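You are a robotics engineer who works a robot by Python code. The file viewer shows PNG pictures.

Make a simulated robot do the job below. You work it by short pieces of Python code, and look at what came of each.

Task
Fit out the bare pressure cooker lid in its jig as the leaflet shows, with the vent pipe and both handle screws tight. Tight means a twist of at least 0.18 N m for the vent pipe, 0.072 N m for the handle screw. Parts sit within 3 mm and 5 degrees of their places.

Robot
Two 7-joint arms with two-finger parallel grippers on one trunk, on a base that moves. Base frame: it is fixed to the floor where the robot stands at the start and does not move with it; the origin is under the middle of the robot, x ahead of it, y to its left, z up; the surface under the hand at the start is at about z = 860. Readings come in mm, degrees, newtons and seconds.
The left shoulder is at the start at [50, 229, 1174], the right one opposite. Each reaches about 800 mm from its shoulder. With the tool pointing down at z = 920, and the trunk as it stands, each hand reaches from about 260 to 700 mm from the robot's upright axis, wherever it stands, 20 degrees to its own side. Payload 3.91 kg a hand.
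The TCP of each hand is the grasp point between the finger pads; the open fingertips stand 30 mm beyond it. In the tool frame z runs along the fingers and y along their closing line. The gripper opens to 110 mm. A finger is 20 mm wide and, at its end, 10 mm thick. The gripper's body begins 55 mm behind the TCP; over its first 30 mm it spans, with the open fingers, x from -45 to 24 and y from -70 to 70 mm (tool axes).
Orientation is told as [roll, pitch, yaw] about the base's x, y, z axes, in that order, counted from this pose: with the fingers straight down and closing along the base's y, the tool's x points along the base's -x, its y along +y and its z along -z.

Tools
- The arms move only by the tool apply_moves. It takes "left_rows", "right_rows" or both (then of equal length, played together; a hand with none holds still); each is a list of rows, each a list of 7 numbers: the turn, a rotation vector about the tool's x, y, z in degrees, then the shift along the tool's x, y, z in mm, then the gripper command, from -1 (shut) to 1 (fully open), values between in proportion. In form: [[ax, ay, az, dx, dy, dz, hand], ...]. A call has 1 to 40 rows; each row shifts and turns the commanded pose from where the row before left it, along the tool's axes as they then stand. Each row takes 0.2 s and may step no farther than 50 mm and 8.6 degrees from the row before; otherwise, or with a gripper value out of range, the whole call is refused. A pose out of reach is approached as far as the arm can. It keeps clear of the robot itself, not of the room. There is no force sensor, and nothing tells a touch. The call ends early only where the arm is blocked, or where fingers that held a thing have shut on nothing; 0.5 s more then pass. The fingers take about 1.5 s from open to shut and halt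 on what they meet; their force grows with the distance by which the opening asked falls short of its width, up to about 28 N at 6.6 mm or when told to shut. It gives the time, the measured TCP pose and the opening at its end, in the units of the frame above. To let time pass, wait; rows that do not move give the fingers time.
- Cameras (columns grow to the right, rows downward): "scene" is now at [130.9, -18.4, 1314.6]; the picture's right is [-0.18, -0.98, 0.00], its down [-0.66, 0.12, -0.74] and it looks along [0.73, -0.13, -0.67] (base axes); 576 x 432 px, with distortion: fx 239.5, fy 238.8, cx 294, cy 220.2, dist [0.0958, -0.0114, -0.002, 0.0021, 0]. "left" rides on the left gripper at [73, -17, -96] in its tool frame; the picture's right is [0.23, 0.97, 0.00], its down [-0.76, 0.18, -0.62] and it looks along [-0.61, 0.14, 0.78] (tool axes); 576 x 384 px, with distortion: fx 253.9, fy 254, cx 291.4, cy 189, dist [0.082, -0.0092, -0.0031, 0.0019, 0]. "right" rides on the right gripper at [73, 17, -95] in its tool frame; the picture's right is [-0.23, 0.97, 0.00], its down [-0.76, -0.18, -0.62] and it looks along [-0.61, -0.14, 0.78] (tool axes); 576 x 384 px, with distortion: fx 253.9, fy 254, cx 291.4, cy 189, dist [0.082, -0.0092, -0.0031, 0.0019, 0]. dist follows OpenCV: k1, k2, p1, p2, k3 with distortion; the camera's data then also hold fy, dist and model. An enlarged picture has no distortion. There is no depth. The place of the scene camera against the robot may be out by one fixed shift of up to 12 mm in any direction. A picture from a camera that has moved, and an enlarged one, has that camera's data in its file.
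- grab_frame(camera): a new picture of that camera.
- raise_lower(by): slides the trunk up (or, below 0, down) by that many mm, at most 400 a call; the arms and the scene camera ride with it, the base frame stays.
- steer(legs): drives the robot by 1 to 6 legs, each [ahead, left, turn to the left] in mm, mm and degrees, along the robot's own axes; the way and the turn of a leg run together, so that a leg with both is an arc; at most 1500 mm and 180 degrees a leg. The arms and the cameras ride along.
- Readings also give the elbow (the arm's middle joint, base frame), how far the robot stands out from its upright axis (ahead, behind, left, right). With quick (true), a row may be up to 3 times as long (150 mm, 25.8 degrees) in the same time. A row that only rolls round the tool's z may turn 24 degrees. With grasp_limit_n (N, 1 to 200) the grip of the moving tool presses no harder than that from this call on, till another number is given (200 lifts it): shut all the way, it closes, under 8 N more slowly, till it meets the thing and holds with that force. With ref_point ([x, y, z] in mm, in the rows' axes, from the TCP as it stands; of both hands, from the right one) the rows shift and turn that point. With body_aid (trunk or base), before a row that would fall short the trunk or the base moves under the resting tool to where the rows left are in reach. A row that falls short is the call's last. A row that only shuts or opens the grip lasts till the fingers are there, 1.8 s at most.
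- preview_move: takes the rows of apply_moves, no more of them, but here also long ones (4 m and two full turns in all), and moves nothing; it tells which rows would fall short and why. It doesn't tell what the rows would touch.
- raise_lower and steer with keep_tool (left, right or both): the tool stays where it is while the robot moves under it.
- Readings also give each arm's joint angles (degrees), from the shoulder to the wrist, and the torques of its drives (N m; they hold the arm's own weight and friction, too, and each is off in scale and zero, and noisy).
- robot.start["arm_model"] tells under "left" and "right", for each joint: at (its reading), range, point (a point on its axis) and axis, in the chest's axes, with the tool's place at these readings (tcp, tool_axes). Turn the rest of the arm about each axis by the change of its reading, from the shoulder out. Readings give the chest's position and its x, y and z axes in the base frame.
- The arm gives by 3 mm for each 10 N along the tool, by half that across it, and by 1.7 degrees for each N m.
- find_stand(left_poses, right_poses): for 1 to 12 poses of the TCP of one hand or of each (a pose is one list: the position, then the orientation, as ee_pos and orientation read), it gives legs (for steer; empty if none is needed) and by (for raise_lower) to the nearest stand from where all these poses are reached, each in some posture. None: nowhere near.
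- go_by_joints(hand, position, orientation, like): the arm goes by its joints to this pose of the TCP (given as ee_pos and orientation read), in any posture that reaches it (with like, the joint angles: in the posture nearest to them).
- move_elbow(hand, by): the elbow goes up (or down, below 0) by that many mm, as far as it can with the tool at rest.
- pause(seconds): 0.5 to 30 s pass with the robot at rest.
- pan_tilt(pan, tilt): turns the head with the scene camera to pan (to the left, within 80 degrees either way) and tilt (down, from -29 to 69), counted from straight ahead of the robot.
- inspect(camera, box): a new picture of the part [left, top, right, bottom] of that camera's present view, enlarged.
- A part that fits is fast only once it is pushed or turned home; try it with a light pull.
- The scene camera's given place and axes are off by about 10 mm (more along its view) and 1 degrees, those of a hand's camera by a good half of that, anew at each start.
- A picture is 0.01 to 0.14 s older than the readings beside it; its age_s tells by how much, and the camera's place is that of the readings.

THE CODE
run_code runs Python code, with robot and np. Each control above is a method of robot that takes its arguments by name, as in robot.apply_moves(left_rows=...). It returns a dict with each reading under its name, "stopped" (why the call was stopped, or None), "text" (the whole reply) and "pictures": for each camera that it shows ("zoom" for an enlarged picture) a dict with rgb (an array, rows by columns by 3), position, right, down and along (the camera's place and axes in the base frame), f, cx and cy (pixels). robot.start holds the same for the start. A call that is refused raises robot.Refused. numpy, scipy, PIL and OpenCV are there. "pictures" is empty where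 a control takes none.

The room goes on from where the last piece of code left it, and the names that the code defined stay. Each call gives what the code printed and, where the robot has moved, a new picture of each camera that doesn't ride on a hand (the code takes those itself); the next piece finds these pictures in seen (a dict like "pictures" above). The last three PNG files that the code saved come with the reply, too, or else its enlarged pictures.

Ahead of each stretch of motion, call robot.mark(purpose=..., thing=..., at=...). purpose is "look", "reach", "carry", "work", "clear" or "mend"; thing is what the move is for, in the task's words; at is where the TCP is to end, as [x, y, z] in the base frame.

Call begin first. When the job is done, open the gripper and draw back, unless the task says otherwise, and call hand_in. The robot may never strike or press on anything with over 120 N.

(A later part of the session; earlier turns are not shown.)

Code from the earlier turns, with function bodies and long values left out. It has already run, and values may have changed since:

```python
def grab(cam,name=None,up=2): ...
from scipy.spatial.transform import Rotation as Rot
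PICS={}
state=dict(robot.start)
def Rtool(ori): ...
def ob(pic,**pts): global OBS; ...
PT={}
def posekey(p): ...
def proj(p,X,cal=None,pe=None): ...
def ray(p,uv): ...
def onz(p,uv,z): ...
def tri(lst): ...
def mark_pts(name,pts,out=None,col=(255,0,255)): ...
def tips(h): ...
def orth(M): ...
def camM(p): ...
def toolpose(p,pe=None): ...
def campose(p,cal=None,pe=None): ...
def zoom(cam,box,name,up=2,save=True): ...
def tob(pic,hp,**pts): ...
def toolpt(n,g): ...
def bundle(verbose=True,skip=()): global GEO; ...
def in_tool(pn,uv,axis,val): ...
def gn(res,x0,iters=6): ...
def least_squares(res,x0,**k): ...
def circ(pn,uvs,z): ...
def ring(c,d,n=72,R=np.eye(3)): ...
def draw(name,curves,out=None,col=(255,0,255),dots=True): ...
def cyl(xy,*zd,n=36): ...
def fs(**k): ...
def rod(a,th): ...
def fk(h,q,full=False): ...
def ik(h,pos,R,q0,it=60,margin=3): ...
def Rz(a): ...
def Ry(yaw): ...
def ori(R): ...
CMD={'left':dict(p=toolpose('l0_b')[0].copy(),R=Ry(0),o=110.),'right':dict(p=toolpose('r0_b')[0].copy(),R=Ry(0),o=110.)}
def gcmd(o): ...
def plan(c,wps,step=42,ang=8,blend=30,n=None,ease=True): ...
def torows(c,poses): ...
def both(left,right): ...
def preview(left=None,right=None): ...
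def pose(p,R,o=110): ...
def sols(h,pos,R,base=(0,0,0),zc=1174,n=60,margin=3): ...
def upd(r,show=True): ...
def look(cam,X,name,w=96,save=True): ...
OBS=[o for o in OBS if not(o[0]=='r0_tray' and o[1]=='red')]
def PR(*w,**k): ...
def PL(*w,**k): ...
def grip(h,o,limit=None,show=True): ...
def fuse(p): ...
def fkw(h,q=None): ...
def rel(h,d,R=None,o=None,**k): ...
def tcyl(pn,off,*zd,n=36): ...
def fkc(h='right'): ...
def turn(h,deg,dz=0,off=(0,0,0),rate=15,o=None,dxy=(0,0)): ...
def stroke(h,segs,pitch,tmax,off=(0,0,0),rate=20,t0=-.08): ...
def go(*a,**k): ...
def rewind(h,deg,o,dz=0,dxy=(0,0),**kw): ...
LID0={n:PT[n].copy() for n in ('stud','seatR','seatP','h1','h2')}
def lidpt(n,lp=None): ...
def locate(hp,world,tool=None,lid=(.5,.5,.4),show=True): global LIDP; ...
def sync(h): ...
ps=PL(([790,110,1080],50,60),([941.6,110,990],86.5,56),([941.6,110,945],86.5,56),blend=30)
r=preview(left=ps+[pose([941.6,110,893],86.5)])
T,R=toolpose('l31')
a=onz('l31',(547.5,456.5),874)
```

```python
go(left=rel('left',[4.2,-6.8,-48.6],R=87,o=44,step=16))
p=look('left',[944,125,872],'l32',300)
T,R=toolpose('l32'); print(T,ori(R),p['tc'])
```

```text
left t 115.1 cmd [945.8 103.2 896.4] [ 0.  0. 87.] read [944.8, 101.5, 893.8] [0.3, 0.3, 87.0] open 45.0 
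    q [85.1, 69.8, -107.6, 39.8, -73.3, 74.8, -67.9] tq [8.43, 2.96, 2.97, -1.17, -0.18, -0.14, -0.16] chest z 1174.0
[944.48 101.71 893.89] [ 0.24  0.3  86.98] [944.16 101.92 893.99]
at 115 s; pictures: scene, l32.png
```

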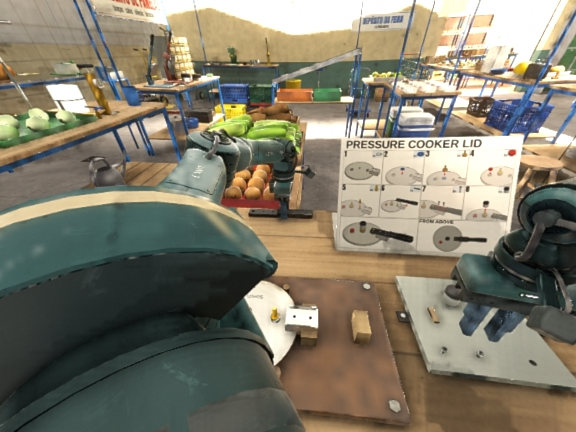

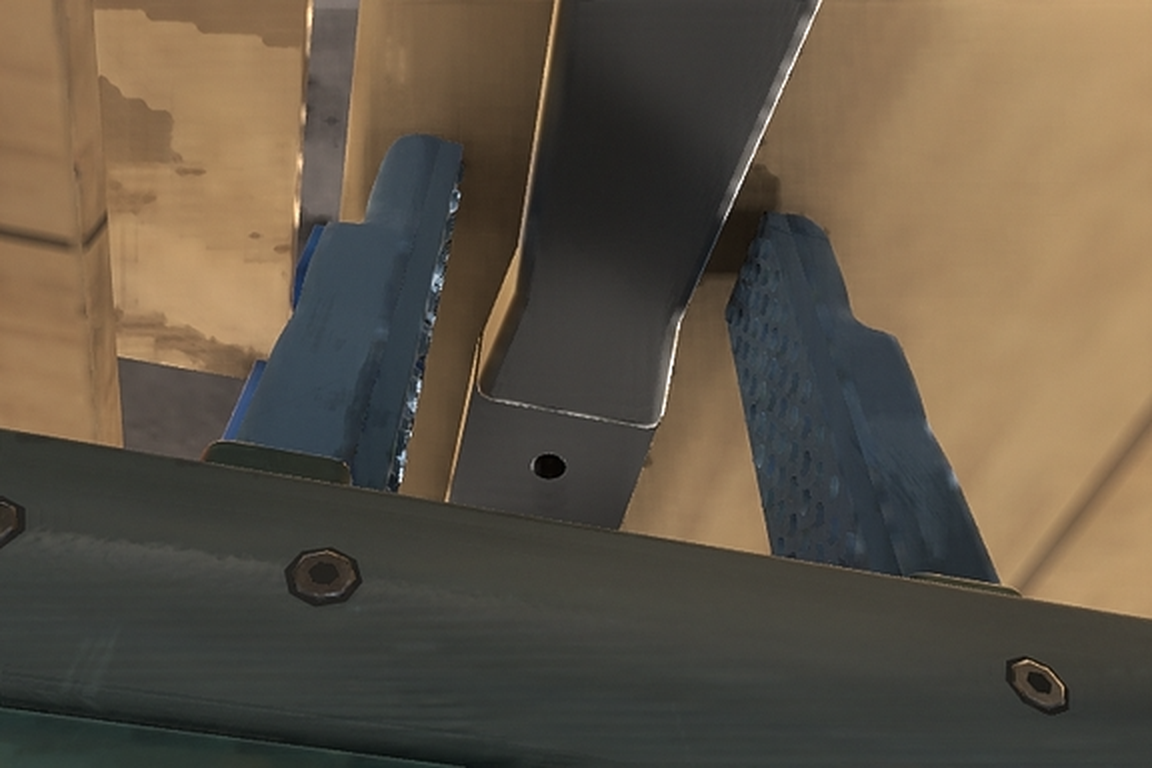

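```python
grip('left',0,limit=200)
assert state['left_opening']>20
robot.mark(purpose='carry',thing='handle',at=[527,-10,945])
c=CMD['left']['p']
ps=PL(([c[0],c[1],912],),step=10,ease=False)
ps+=plan(ps[-1],[([c[0]-10,c[1],1000],87,0),([710,60,1010],86,0)],blend=30)
go(left=ps)
p=look('left',CMD['left']['p']+[0,15,-20],'l33',300)
p=look('scene',CMD['left']['p']+[0,15,-20],'s33',160)
```

```text
left t 115.9 cmd [945.8 103.2 896.4] [ 0.  0. 87.] read [944.8, 101.8, 893.8] [0.3, 0.3, 86.9] open 32.2 
    q [85.1, 69.9, -107.5, 39.9, -73.4, 74.8, -67.9] tq [7.99, 3.11, 3.01, -1.9, -0.2, 0.03, -0.13] chest z 1174.0
left t 118.8 cmd [ 710.   60. 1010.] [ 0.  0. 86.] read [710.2, 61.0, 1010.0] [0.3, 0.2, 85.9] open 32.2 
    q [105.9, 98.0, -98.9, 116.2, -88.5, 97.1, -18.4] tq [4.57, -2.16, 5.29, -0.34, -0.08, -0.05, -0.18] chest z 1171.9
at 119 s; pictures: scene, l33.png, s33.png
```

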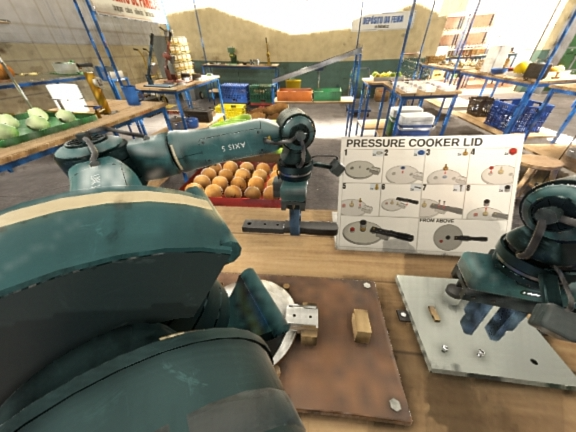

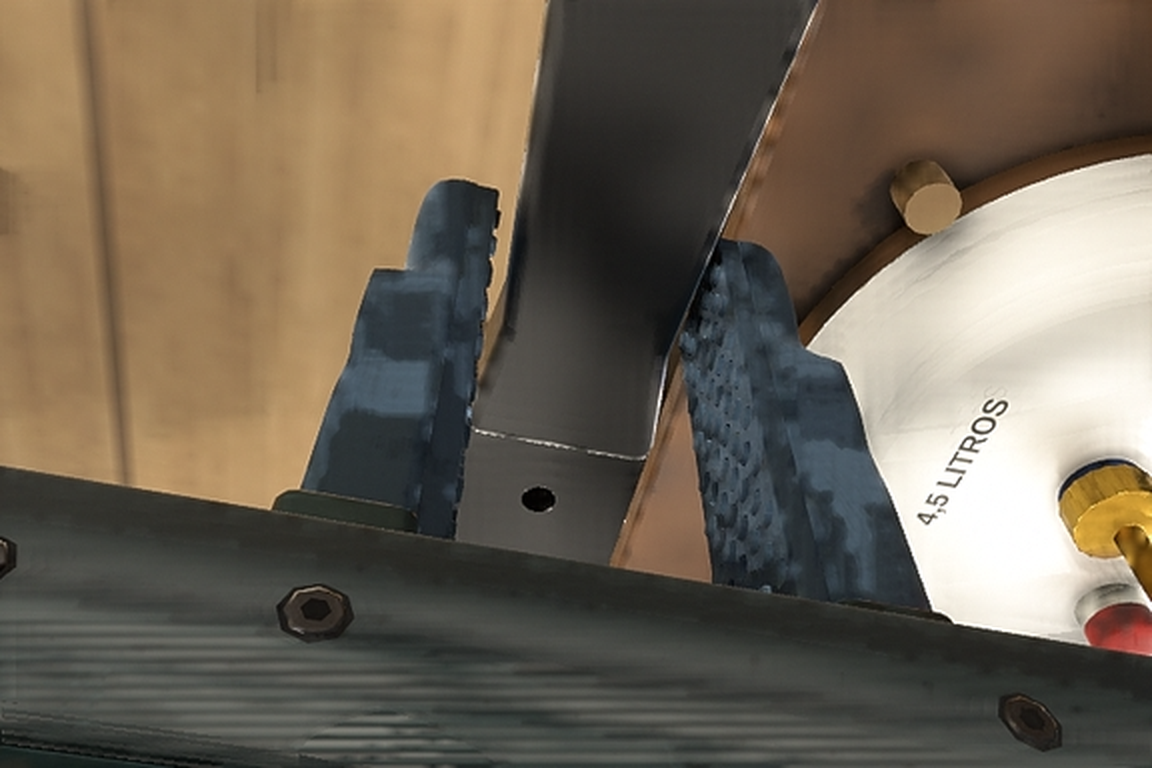

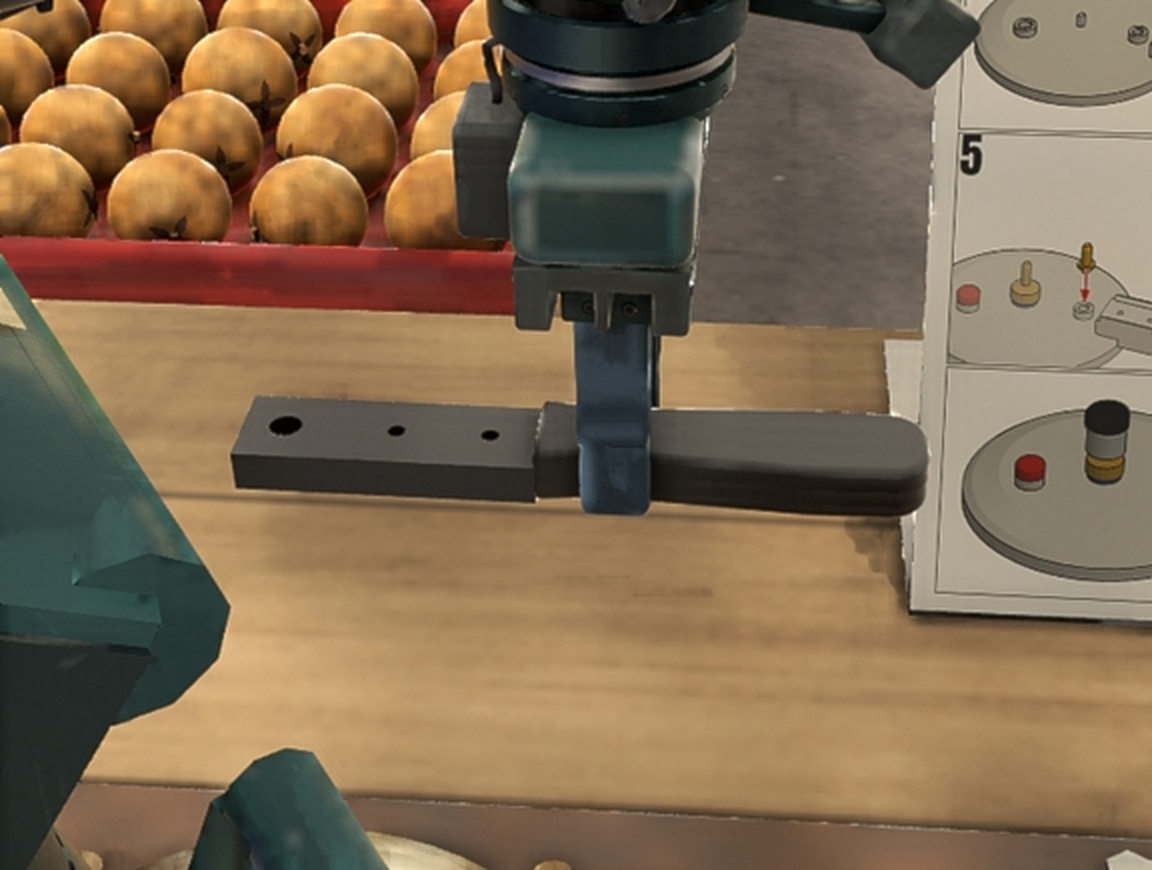

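```python
r=upd(robot.steer(legs=[[0,0,55]],keep_tool='both'))
assert not r['stopped']
upd(robot.pan_tilt(pan=-10,tilt=39),False)
sync('left'); sync('right')
h2t=in_tool('l33',(538,498.5),2,20.7); print('H2 in tool',h2t,in_tool('l32',(548.5,466),2,20.7))
for uv in ((473,431),(645,459),(610,566)): print(in_tool('l33',uv,2,20.7))
d=lidpt('seatP')-lidpt('h2'); yawH=np.degrees(np.arctan2(d[1],d[0])); print(yawH,np.linalg.norm(d[:2]))
tg=lidpt('h2')+[0,0,13.5]-Ry(yawH)@h2t; print(tg)
ps=PL(([tg[0],tg[1],1005],yawH,0),([tg[0],tg[1],985],yawH,0),blend=10,step=35)
ps+=plan(ps[-1],[([tg[0],tg[1],974],)],step=6)
r=preview(left=ps)
if 'every row' in r['text']:
    go(left=ps)
    p=look('left',[530,20,930],'l34',420)
    p=look('scene',[535,55,930],'s34',130)
```

```text
clock: 126.8
left_ee_pos: [709.2, 56.1, 1010.0]
left_orientation: [0.3, 0.3, 85.5]
left_opening: 32.2
left_joint angles: [97.0, 3.4, -98.4, 55.5, -79.3, 87.4, -40.7]
left_joint torques: [15.82, 1.66, 4.66, -1.06, -0.14, -0.03, -0.17]
left_elbow: [513.4, 292.0, 1209.3]
right_ee_pos: [485.5, -216.3, 987.8]
right_orientation: [0.0, 0.2, -12.9]
right_opening: 20.7
right_joint angles: [82.8, 71.6, -81.3, 128.0, -90.5, 92.8, -113.3]
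right_joint torques: [7.91, 0.57, 5.26, -0.5, 0.15, -0.02, -0.06]
right_elbow: [293.9, -448.4, 1162.3]
trunk travel left (down, up): [-395.0, 108.0]
robot x, y, heading: [148.9, 77.9, -2.3]
stands out: [618.0, 295.0, 295.0, 580.0]
chest position: [149.9, 76.8, 1176.2]
chest axes: [[0.9991, -0.0432, -0.0001], [0.0432, 0.9991, 0.0], [0.0001, 0.0, 1.0]]
head pan, tilt: [57.9, 35.1]
H2 in tool [-40.95  -0.04  20.7 ] [-41.66   0.62  20.7 ]
[-28.63 -13.53  20.7 ]
[-27.96  15.62  20.7 ]
[-54.46  16.35  20.7 ]
86.21535176015725 65.773439521977
[527.64  -9.21 945.31]
every row is in reach
left t 130.9 cmd [527.64  -9.21 974.  ] [ 0.    0.   86.22] read [525.7, -10.3, 975.9] [0.6, 0.2, 86.0] open 32.2 
    q [97.4, 3.2, -99.4, 93.6, -82.6, 80.5, -2.4] tq [11.84, 2.38, 6.04, -0.4, -0.24, -0.14, -0.2] chest z 1176.2
at 131 s; pictures: scene, l34.png, s34.png
```

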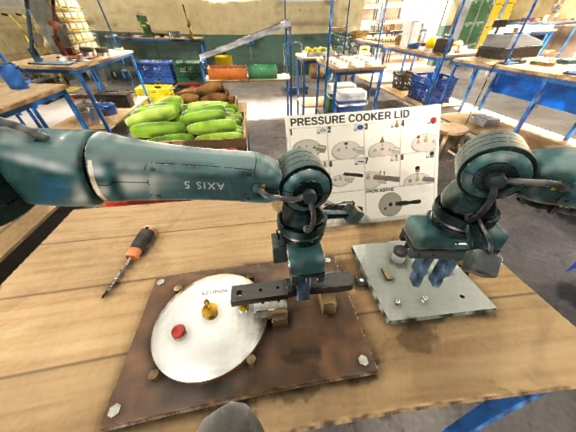

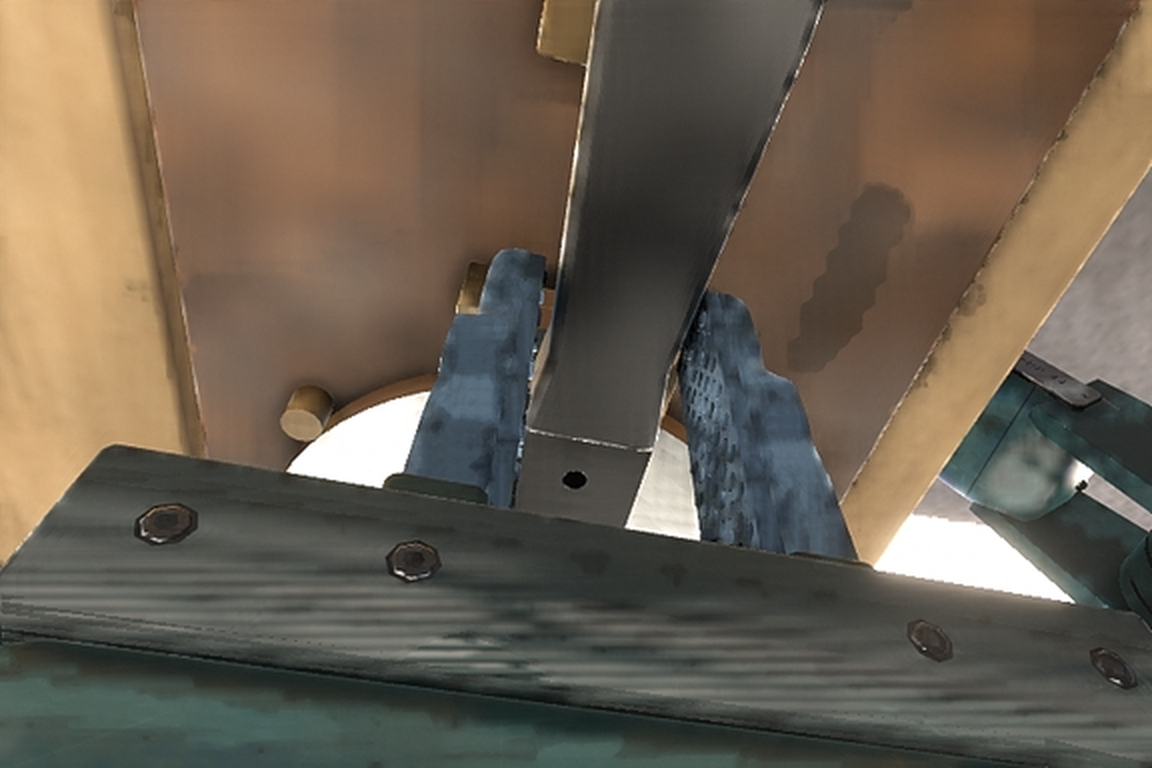

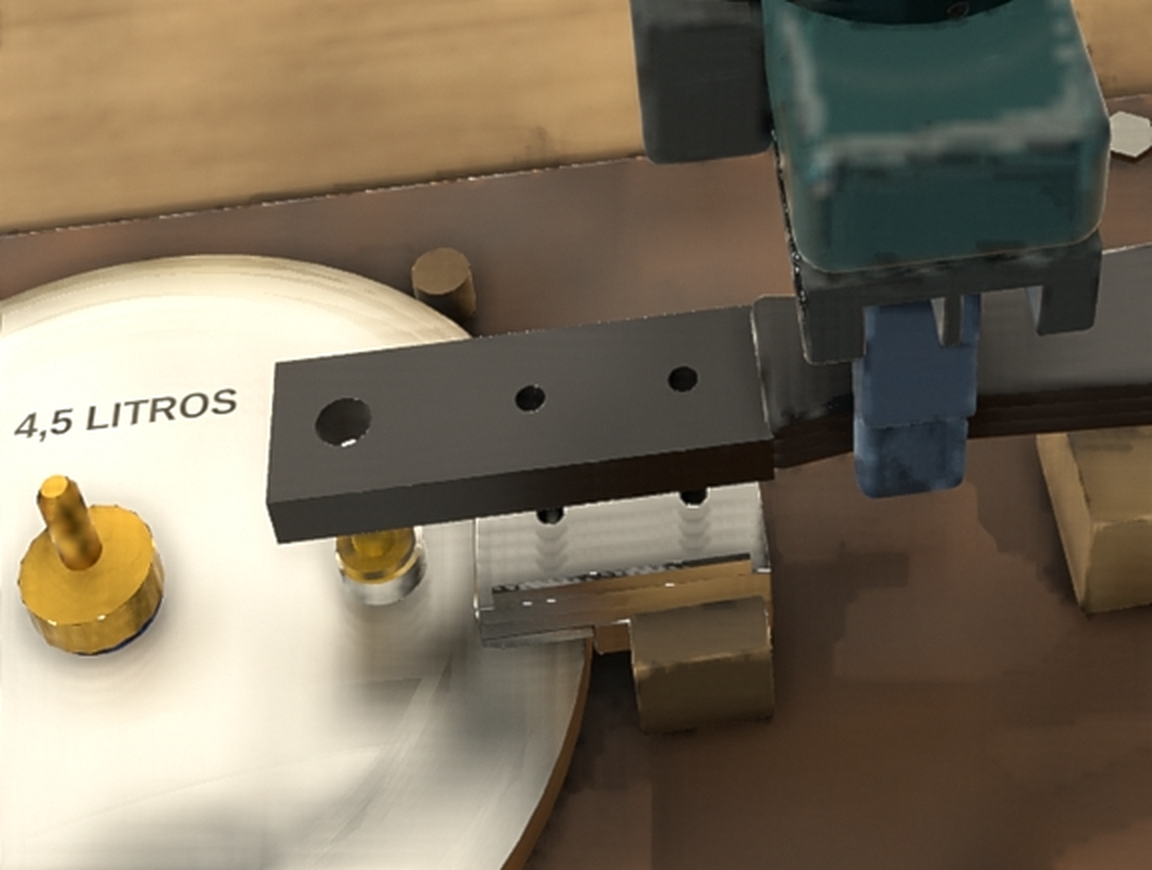

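```python
T,R=locate('l34',{'l34':dict(pegFR=(301,424),restFL=(536,52)),'s34':dict(pegFR=(441,271),ventTop=(54,488),h1=(550,513),h2=(693,494),boltFR=(1131,133))},lid=(.15,.15,.15))
def fit_handle(obs,x0,prior_tilt=.7):
    def model(x):
        w,t,L=x[6:9]
        return dict(H2=(0,0,0),H1=(30,0,0),HP=(65.8,0,0),cN=(L,w,0),cF=(L,-w,0),cNb=(L,w,-t),sN=(-14,w,0),sF=(-14,-w,0),sNb=(-14,w,-t))
    def res(x):
        Rh=Rot.from_euler('xyz',x[3:6],degrees=True).as_matrix(); m=model(x); r=[]
        for pn,d in obs.items():
            for n,uv in d.items(): r.append((proj(pn,x[:3]+Rh@np.array(m[n],float))-uv)/(1 if n[0]=='H' else 1.5))
        r.append(x[3:5]/prior_tilt); r.append((x[6:9]-[15.6,13.5,79.8])/1)
        return np.concatenate(r)
    s=gn(res,np.r_[x0,15.6,13.5,79.8]); x=s.x; print('handle',x,'sd',np.sqrt(np.diag(np.linalg.inv(s.jac.T@s.jac))),'res',s.fun.round(1))
    Rh=Rot.from_euler('xyz',x[3:6],degrees=True).as_matrix()
    return {n:x[:3]+Rh@np.array(v,float) for n,v in model(x).items()},Rh,x
Hh,Rh,xh=fit_handle({'s34':dict(HP=(343.5,421.5),H1=(530,397.5),H2=(682.5,378.5),cN=(266.5,502),cF=(276,363),cNb=(277,544),sN=(772,439),sF=(751,306),sNb=(774,479)),'l34':dict(H2=(574.5,479.5))},[530,31,955,0,0,86])
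for a,b in (('HP','pinTop'),('H1','h1'),('H2','h2')): print(a,Hh[a],lidpt(b)-Hh[a],R.T@(Hh[a]-T))
```

```text
Traceback (most recent call last):
  File "code66", line 2, in <module>
    T,R=locate('l34',{'l34':dict(pegFR=(301,424),restFL=(536,52)),'s34':dict(pegFR=(441,271),ventTop=(54,488),h1=(550,513),h2=(693,494),boltFR=(1131,133))},lid=(.15,.15,.15))
        ~~~~~~^^^^^^^^^^^^^^^^^^^^^^^^^^^^^^^^^^^^^^^^^^^^^^^^^^^^^^^^^^^^^^^^^^^^^^^^^^^^^^^^^^^^^^^^^^^^^^^^^^^^^^^^^^^^^^^^^^^^^^^^^^^^^^^^^^^^^^^^^^^^^^^^^^^^^^^^^^^^^^^^
  File "code47", line 22, in locate
    s=gn(res,np.r_[LIDP,np.zeros(6*len(keys))])
  File "code12", line 5, in gn
    r=res(x); J=np.empty((len(r),len(x)))
  File "code47", line 16, in res
    X=lidpt(n,x[:3]) if n in LID0 else PT[n]; sig=np.hypot(1.2,.12*p['f']*p['up']/np.linalg.norm(X-p['position'])); r.append((proj(p,X,None,PE[posekey(p)])-uv)/(1 if raw else sig))
                                       ~~^^^
KeyError: 'boltFR'
at 131 s; pictures: none, as the robot has not moved
```

```python
PT['boltFR']=onz('s_jig',(730,151),PT['boltNR'][2])
T,R=locate('l34',{'l34':dict(pegFR=(301,424),restFL=(536,52)),'s34':dict(pegFR=(441,271),ventTop=(54,488),h1=(550,513),h2=(693,494),boltFR=(1131,133))},lid=(.15,.15,.15))
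def fit_handle(obs,x0,prior_tilt=.7):
    def model(x):
        w,t,L=x[6:9]
        return dict(H2=(0,0,0),H1=(30,0,0),HP=(65.8,0,0),cN=(L,w,0),cF=(L,-w,0),cNb=(L,w,-t),sN=(-14,w,0),sF=(-14,-w,0),sNb=(-14,w,-t))
    def res(x):
        Rh=Rot.from_euler('xyz',x[3:6],degrees=True).as_matrix(); m=model(x); r=[]
        for pn,d in obs.items():
            for n,uv in d.items(): r.append((proj(pn,x[:3]+Rh@np.array(m[n],float))-uv)/(1 if n[0]=='H' else 1.5))
        r.append(x[3:5]/prior_tilt); r.append((x[6:9]-[15.6,13.5,79.8])/1)
        return np.concatenate(r)
    s=gn(res,np.r_[x0,15.6,13.5,79.8]); x=s.x; print('handle',x,'sd',np.sqrt(np.diag(np.linalg.inv(s.jac.T@s.jac))),'res',s.fun.round(1))
    Rh=Rot.from_euler('xyz',x[3:6],degrees=True).as_matrix()
    return {n:x[:3]+Rh@np.array(v,float) for n,v in model(x).items()},Rh,x
Hh,Rh,xh=fit_handle({'s34':dict(HP=(343.5,421.5),H1=(530,397.5),H2=(682.5,378.5),cN=(266.5,502),cF=(276,363),cNb=(277,544),sN=(772,439),sF=(751,306),sNb=(774,479)),'l34':dict(H2=(574.5,479.5))},[530,31,955,0,0,86])
for a,b in (('HP','pinTop'),('H1','h1'),('H2','h2')): print(a,Hh[a],lidpt(b)-Hh[a],R.T@(Hh[a]-T))
```

```text
lid [ 0.5   0.06 -0.94] res [-0.6 -0.6  0.5  0.5 -0.1  0.1  1.1 -0.1  0.3 -0.3  0.4 -0.1 -2.7  0.6]
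T [525.39  -9.3  976.19] [ 0.59  0.21 86.03] T-cmd [-2.25 -0.09  2.19]
handle [527.85  31.66 955.21   0.41  -0.32  86.39  15.67  13.71  79.74] sd [0.18 0.11 0.26 0.66 0.51 0.36 0.2  0.46 0.22] res [ 0.9 -0.1  1.2  0.4  2.6  0.1 -0.3  0.5 -0.6 -0.2  0.8 -0.4 -4.1 -0.6 -2.8 -0.6 -4.4  0.1  0.6  0.1  0.6 -0.5  0.1  0.2 -0.1]
HP [531.99  97.33 955.58] [  2.69   0.07 -25.  ] [-106.9     0.6    20.23]
H1 [529.73  61.6  955.38] [  2.55   0.03 -44.25] [-71.1    0.37  20.56]
H2 [527.85  31.66 955.21] [  2.46   0.11 -44.1 ] [-41.1    0.18  20.83]
at 131 s; pictures: none, as the robot has not moved
```

```python
Rn=rod([1.,0,0],np.radians(-.3))@CMD['left']['R']
go(left=rel('left',[2.4,-.1,-9],R=Rn,step=5))
p=look('left',[530,20,930],'l35',420)
p=look('scene',[535,65,930],'s35',110)
```

```text
left t 131.7 cmd [530.04  -9.31 965.  ] [-0.02  0.3  86.22] read [529.4, -9.5, 965.9] [0.2, 0.7, 86.0] open 32.2 
    q [96.4, 3.4, -100.2, 93.6, -83.9, 79.1, -2.4] tq [12.05, 2.56, 5.76, -0.32, -0.17, -0.06, -0.11] chest z 1176.2
at 132 s; pictures: scene, l35.png, s35.png
```

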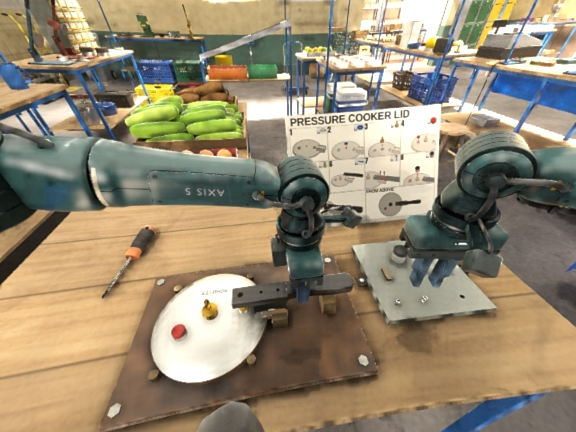

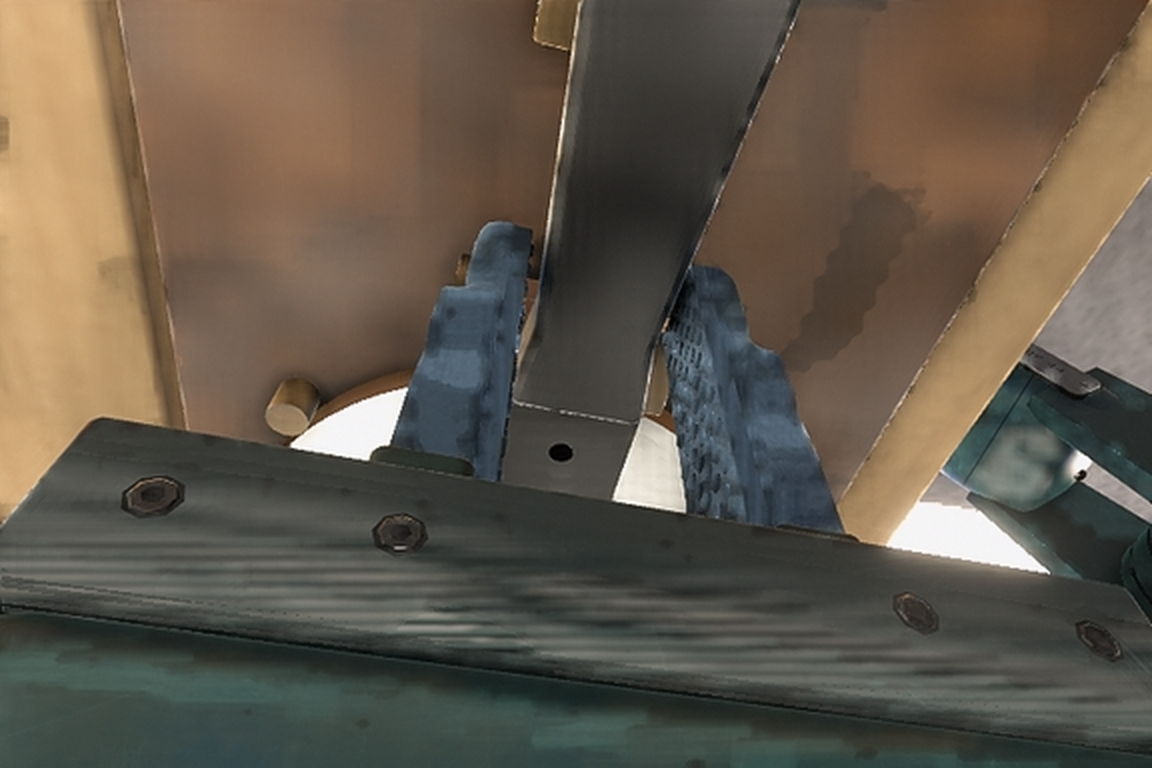

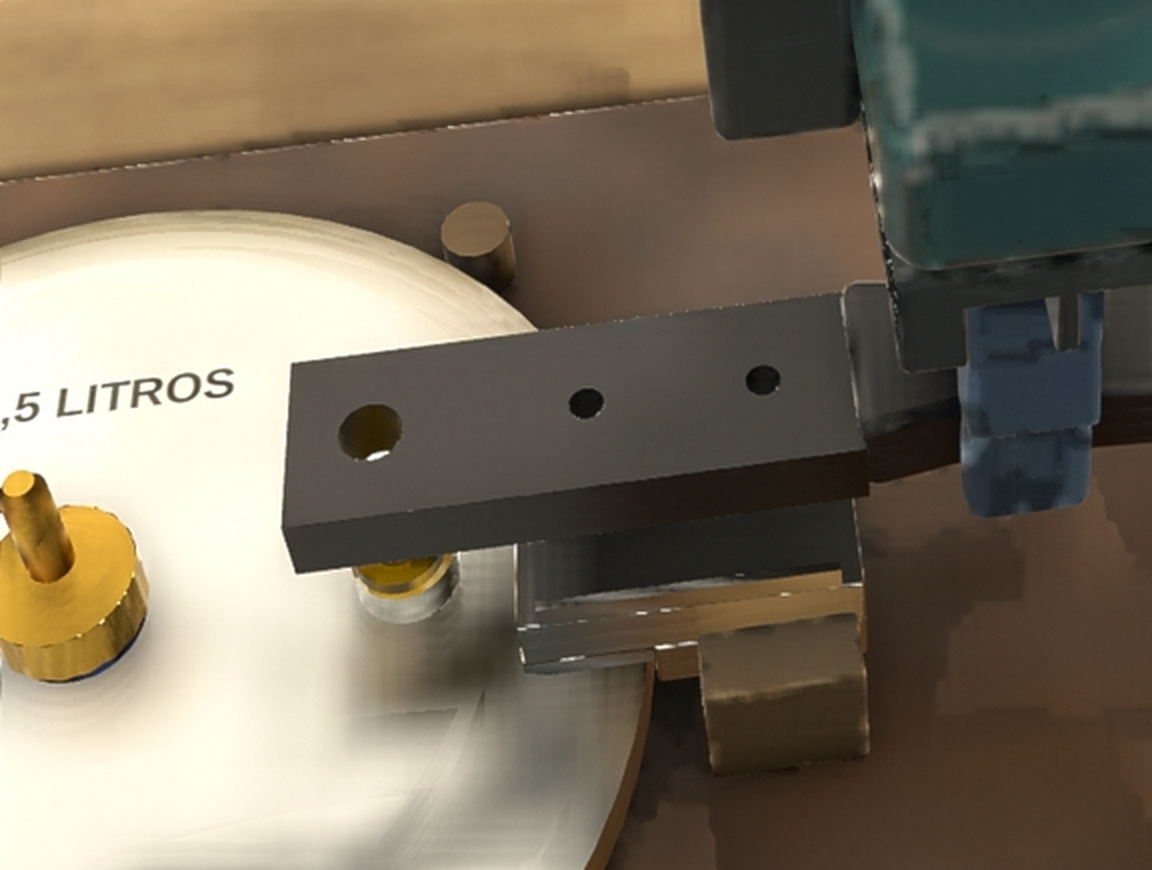

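```python
T,R=locate('l35',{'l35':dict(pegFR=(287,419),restFL=(533,40)),'s35':dict(pegFR=(476,228),ventTop=(19,484))},lid=(.05,.05,.05))
Hh,Rh,xh=fit_handle({'s35':dict(HP=(370,432),H1=(586.5,403),H2=(763,380),cN=(281.5,527),cF=(292,363),cNb=(296,574)),'l35':dict(H2=(561,452.5))},[530,31,945,0,0,86])
for a,b in (('HP','pinTop'),('H1','h1'),('H2','h2')): print(a,Hh[a],lidpt(b)-Hh[a],R.T@(Hh[a]-T))
```

```text
lid [ 0.49  0.07 -0.94] res [-0.9  0.   1.4  0.3 -1.2  0.3  1.1 -0.2]
T [528.1   -9.06 965.43] [ 0.21  0.73 86.06] T-cmd [-1.94  0.26  0.43]
handle [530.74  31.76 944.06   0.19   0.03  86.51  15.79  13.82  79.59] sd [0.18 0.1  0.27 0.65 0.5  0.36 0.21 0.53 0.2 ] res [ 0.6 -0.3 -0.7  0.3  0.1 -0.1  0.3  0.2 -0.6 -0.   0.2 -0.2  0.2 -0.   0.3  0.   0.2  0.3 -0.2]
HP [534.75  97.44 944.02] [ -0.07  -0.03 -13.45] [-106.96    0.62   20.03]
H1 [532.57  61.7  944.05] [ -0.29  -0.06 -32.91] [-71.17   0.33  20.47]
H2 [530.74  31.76 944.06] [ -0.44   0.02 -32.96] [-41.17   0.09  20.84]
at 132 s; pictures: none, as the robot has not moved
```

```python
go(left=rel('left',[-.1,0,-9],step=3))
if state['left_joint torques'][2]>4.6:
    go(left=rel('left',[-.1,0,-10.3],step=4))
p=look('scene',[535,60,925],'s36',110)
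draw('s36',[c_ for n,d_ in (('seatP',10.6),('h1',5.8),('h2',5.8)) for c_ in cyl(lidpt(n),(925,d_))])
```

```text
left t 133.0 cmd [529.94  -9.31 956.  ] [-0.02  0.3  86.22] read [529.1, -9.3, 957.9] [0.2, 0.7, 86.0] open 32.2 
    q [95.6, 3.3, -100.8, 93.3, -84.7, 78.5, -2.5] tq [11.64, 2.01, 5.88, -0.76, -0.29, -0.16, -0.12] chest z 1176.2
left t 134.1 cmd [529.84  -9.31 945.7 ] [-0.02  0.3  86.22] read [530.0, -9.8, 948.0] [0.3, 0.6, 86.1] open 32.2 
    q [94.7, 3.0, -101.7, 93.1, -85.6, 77.7, -2.4] tq [12.07, 1.99, 5.56, -1.36, -0.25, -0.09, -0.18] chest z 1176.2
at 134 s; pictures: scene, s36.png
```

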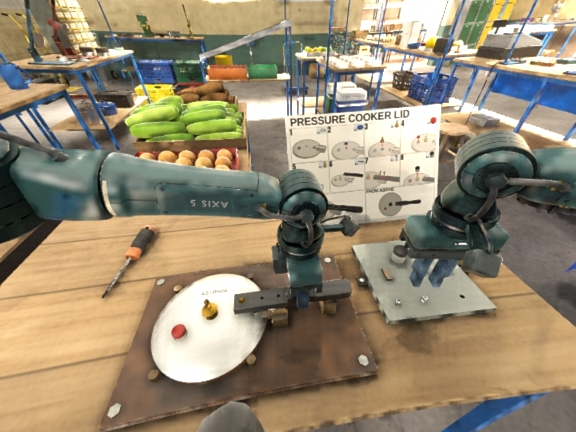

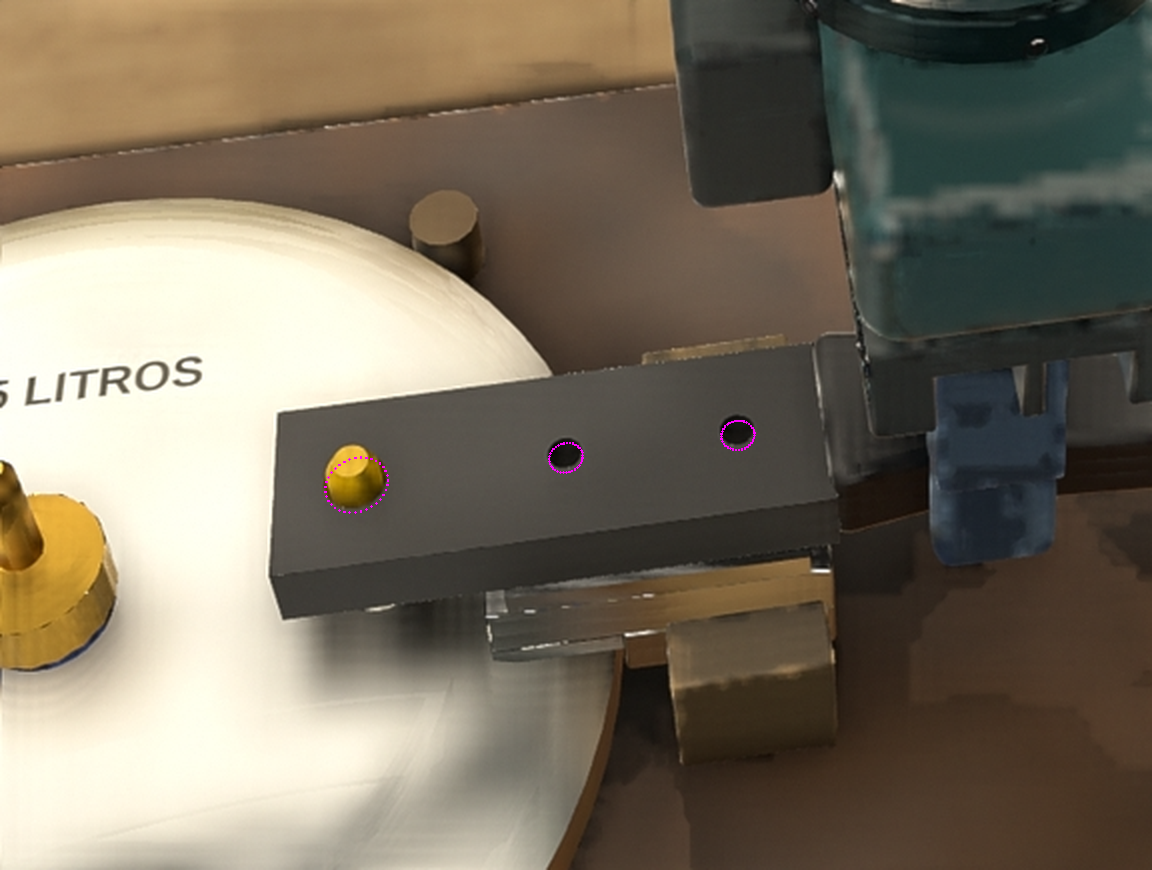

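```python
go(left=rel('left',[-.2,0,-1.8],step=2))
p=look('scene',[535,65,925],'s37',110)
draw('s37',[c_ for n,d_ in (('seatP',10.6),('h1',5.8),('h2',5.8)) for c_ in cyl(lidpt(n),(925,d_))]+[PT['pegFR'],lidpt('ventTop')])
```

```text
left t 134.7 cmd [529.64  -9.31 943.9 ] [-0.02  0.3  86.22] read [529.9, -10.0, 947.6] [0.3, 0.4, 86.1] open 32.2 
    q [94.7, 2.8, -101.8, 92.9, -85.7, 77.8, -2.3] tq [11.32, 1.58, 4.73, -0.83, -0.2, -0.11, -0.14] chest z 1176.3
at 135 s; pictures: scene, s37.png
```

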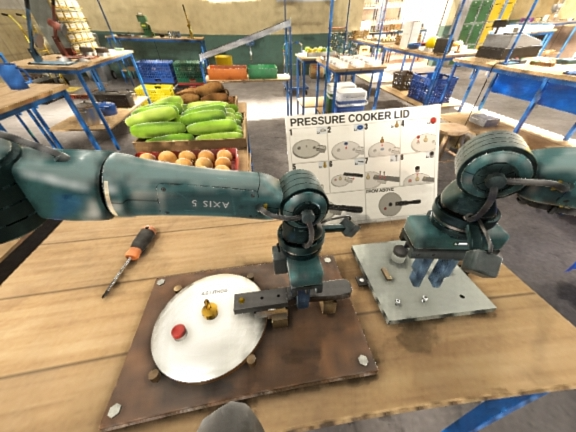

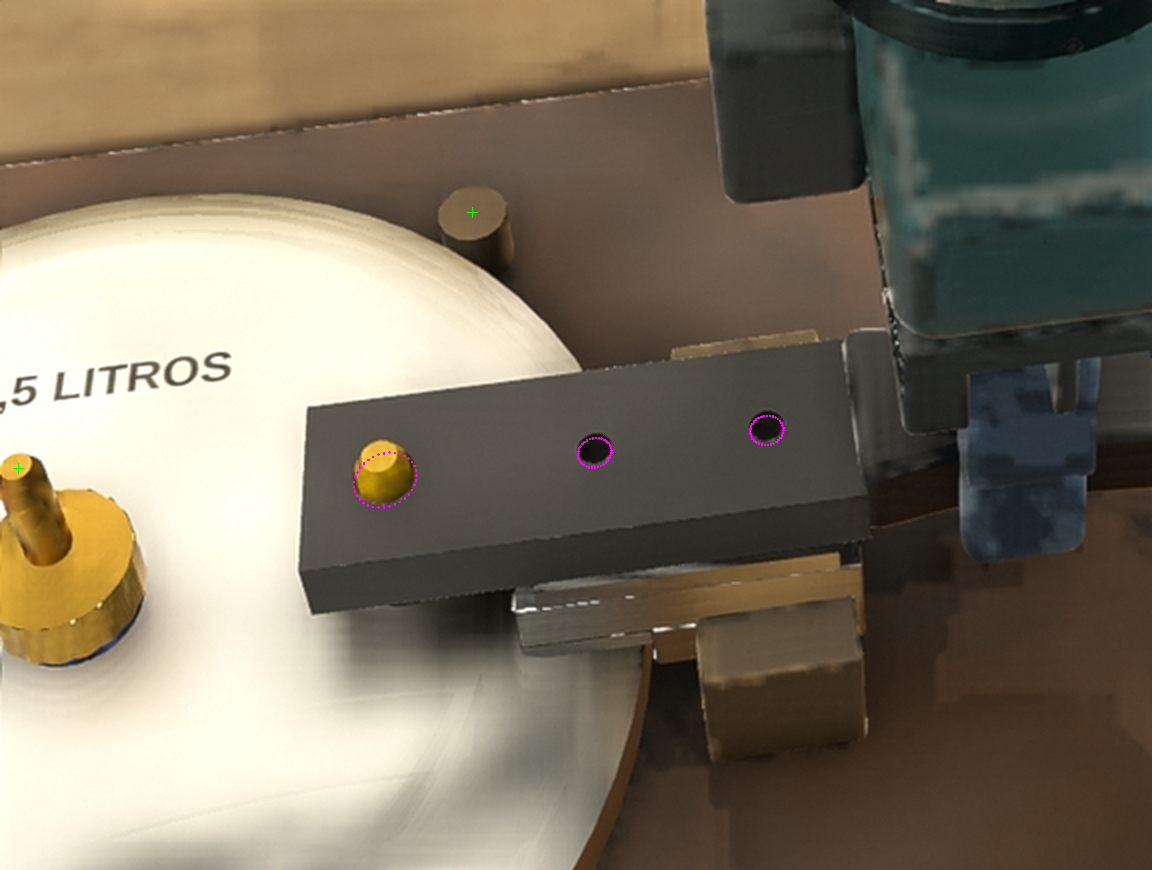

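```python
c=CMD['left']['p']
robot.mark(purpose='clear',thing='handle',at=[c[0],c[1],1005])
grip('left',50,show=False)
v=PT['scr1']
robot.mark(purpose='reach',thing='handle screw',at=[v[0],v[1],910])
pl=PL(([c[0],c[1],1015],86,50),([765,352,1010],166,56),blend=25)
pr=PR(([v[0],v[1],945],-22,20),([v[0],v[1],922],-22,20),n=len(pl),blend=15)
r=preview(left=pl,right=pr)
if 'every row' in r['text']:
    go(left=pl,right=pr)
    p=look('right',[v[0],v[1],886],'r38',96)
    draw('r38',cyl(v,(884.3,6.5),(883,8.6),(880,8.6),(872,5),n=24)); print(toolpose('r38')[0])
    p=look('scene',[535,65,925],'s38',110)
    draw('s38',[c_ for n,d_ in (('seatP',10.6),('h1',5.8),('h2',5.8)) for c_ in cyl(lidpt(n),(925,d_),n=16)]+[PT['pegFR'],lidpt('ventTop')])
    p=look('left',[750,356,875],'l38',420)
```

```text
every row is in reach
left t 138.6 cmd [ 765.  352. 1010.] [  0.   0. 166.] read [765.7, 351.3, 1008.5] [0.6, -0.5, 165.8] open 55.8 
    q [98.5, 33.7, -103.8, 54.4, -78.3, 87.3, 7.9] tq [14.76, 1.33, 3.96, -0.88, -0.23, -0.16, -0.08] chest z 1176.0
right t 138.6 cmd [ 499.89 -198.07  922.  ] [  0.   0. -22.] read [500.4, -197.1, 921.9] [-0.1, 0.3, -21.9] open 20.7 
    q [75.0, 65.9, -85.9, 124.0, -100.1, 85.6, -102.3] tq [9.3, 1.03, 5.3, 0.37, 0.18, -0.08, -0.06] chest z 1176.0
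[ 500.37 -197.8   922.04]
at 139 s; pictures: scene, r38.png, s38.png, l38.png
```

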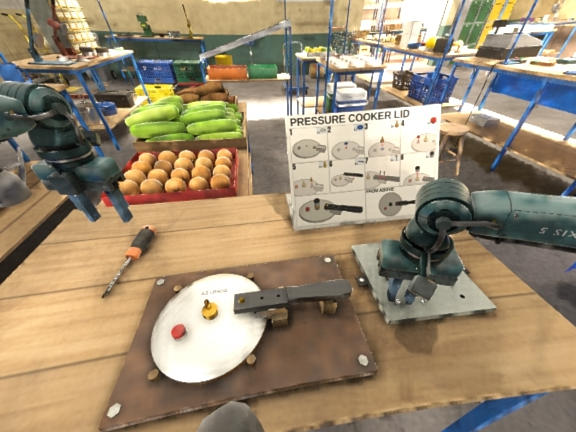

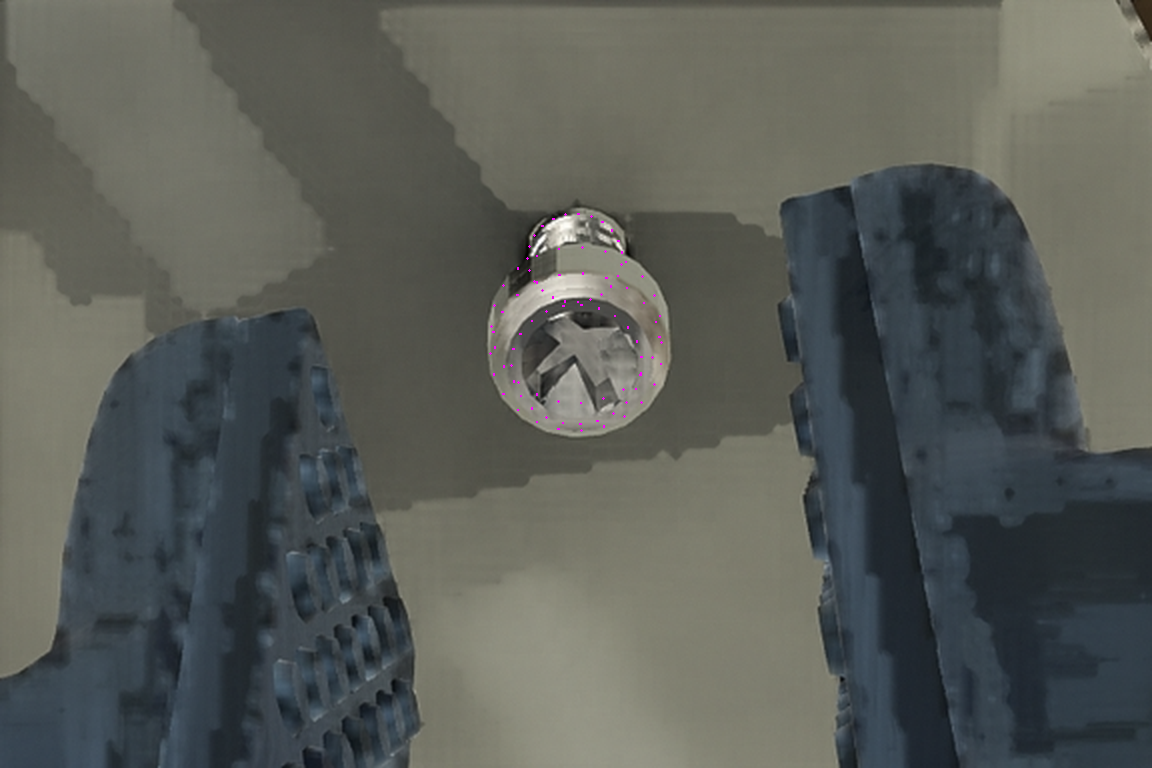

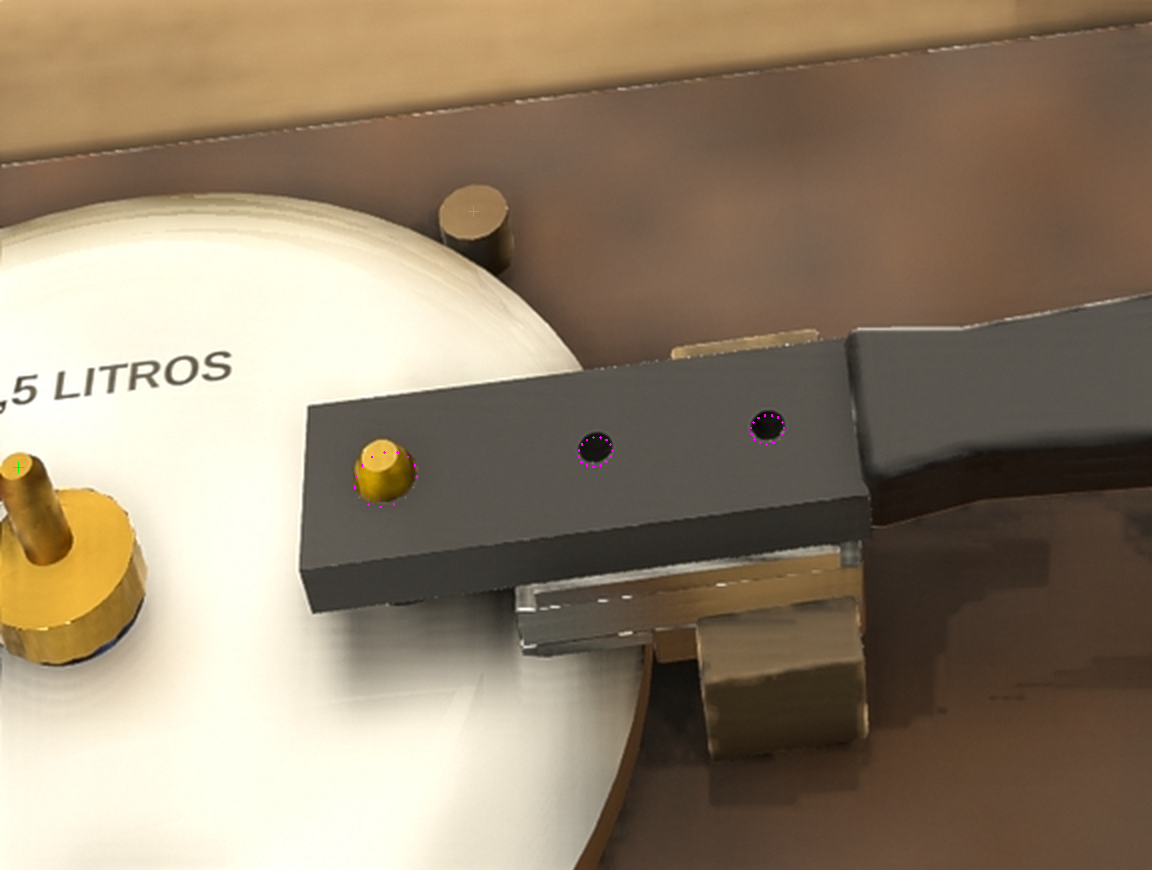

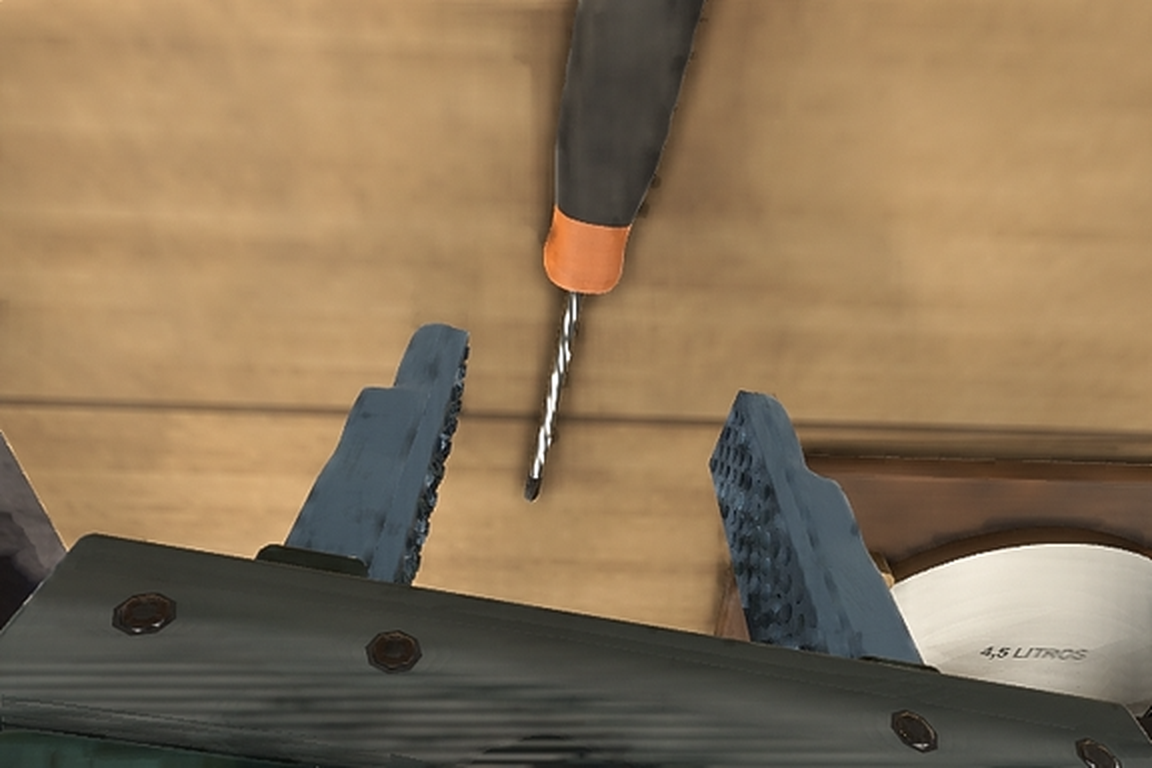

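```python
ps=rel('right',[-.25,-.2,-12.5],o=16,step=6)
go(right=ps+[ps[-1],dict(ps[-1],o=0)],grasp_limit_n=20)
p=look('right',[v[0],v[1],882],'r39',96)
draw('r39',tcyl('r39',(0,0),(25,6.8),(26.5,9),(29.5,9),(37.5,5),n=24)); print(toolpose('r39')[0])
```

```text
right t 140.6 cmd [ 499.64 -198.27  909.5 ] [  0.   0. -22.] read [501.5, -200.3, 908.2] [0.1, -0.1, -21.9] open 8.1 
    q [73.5, 65.9, -86.7, 123.8, -102.3, 83.9, -102.2] tq [8.58, 1.3, 4.97, 0.47, 0.04, -0.19, -0.01] chest z 1176.0
[ 500.12 -198.58  908.85]
at 141 s; pictures: scene, r39.png
```

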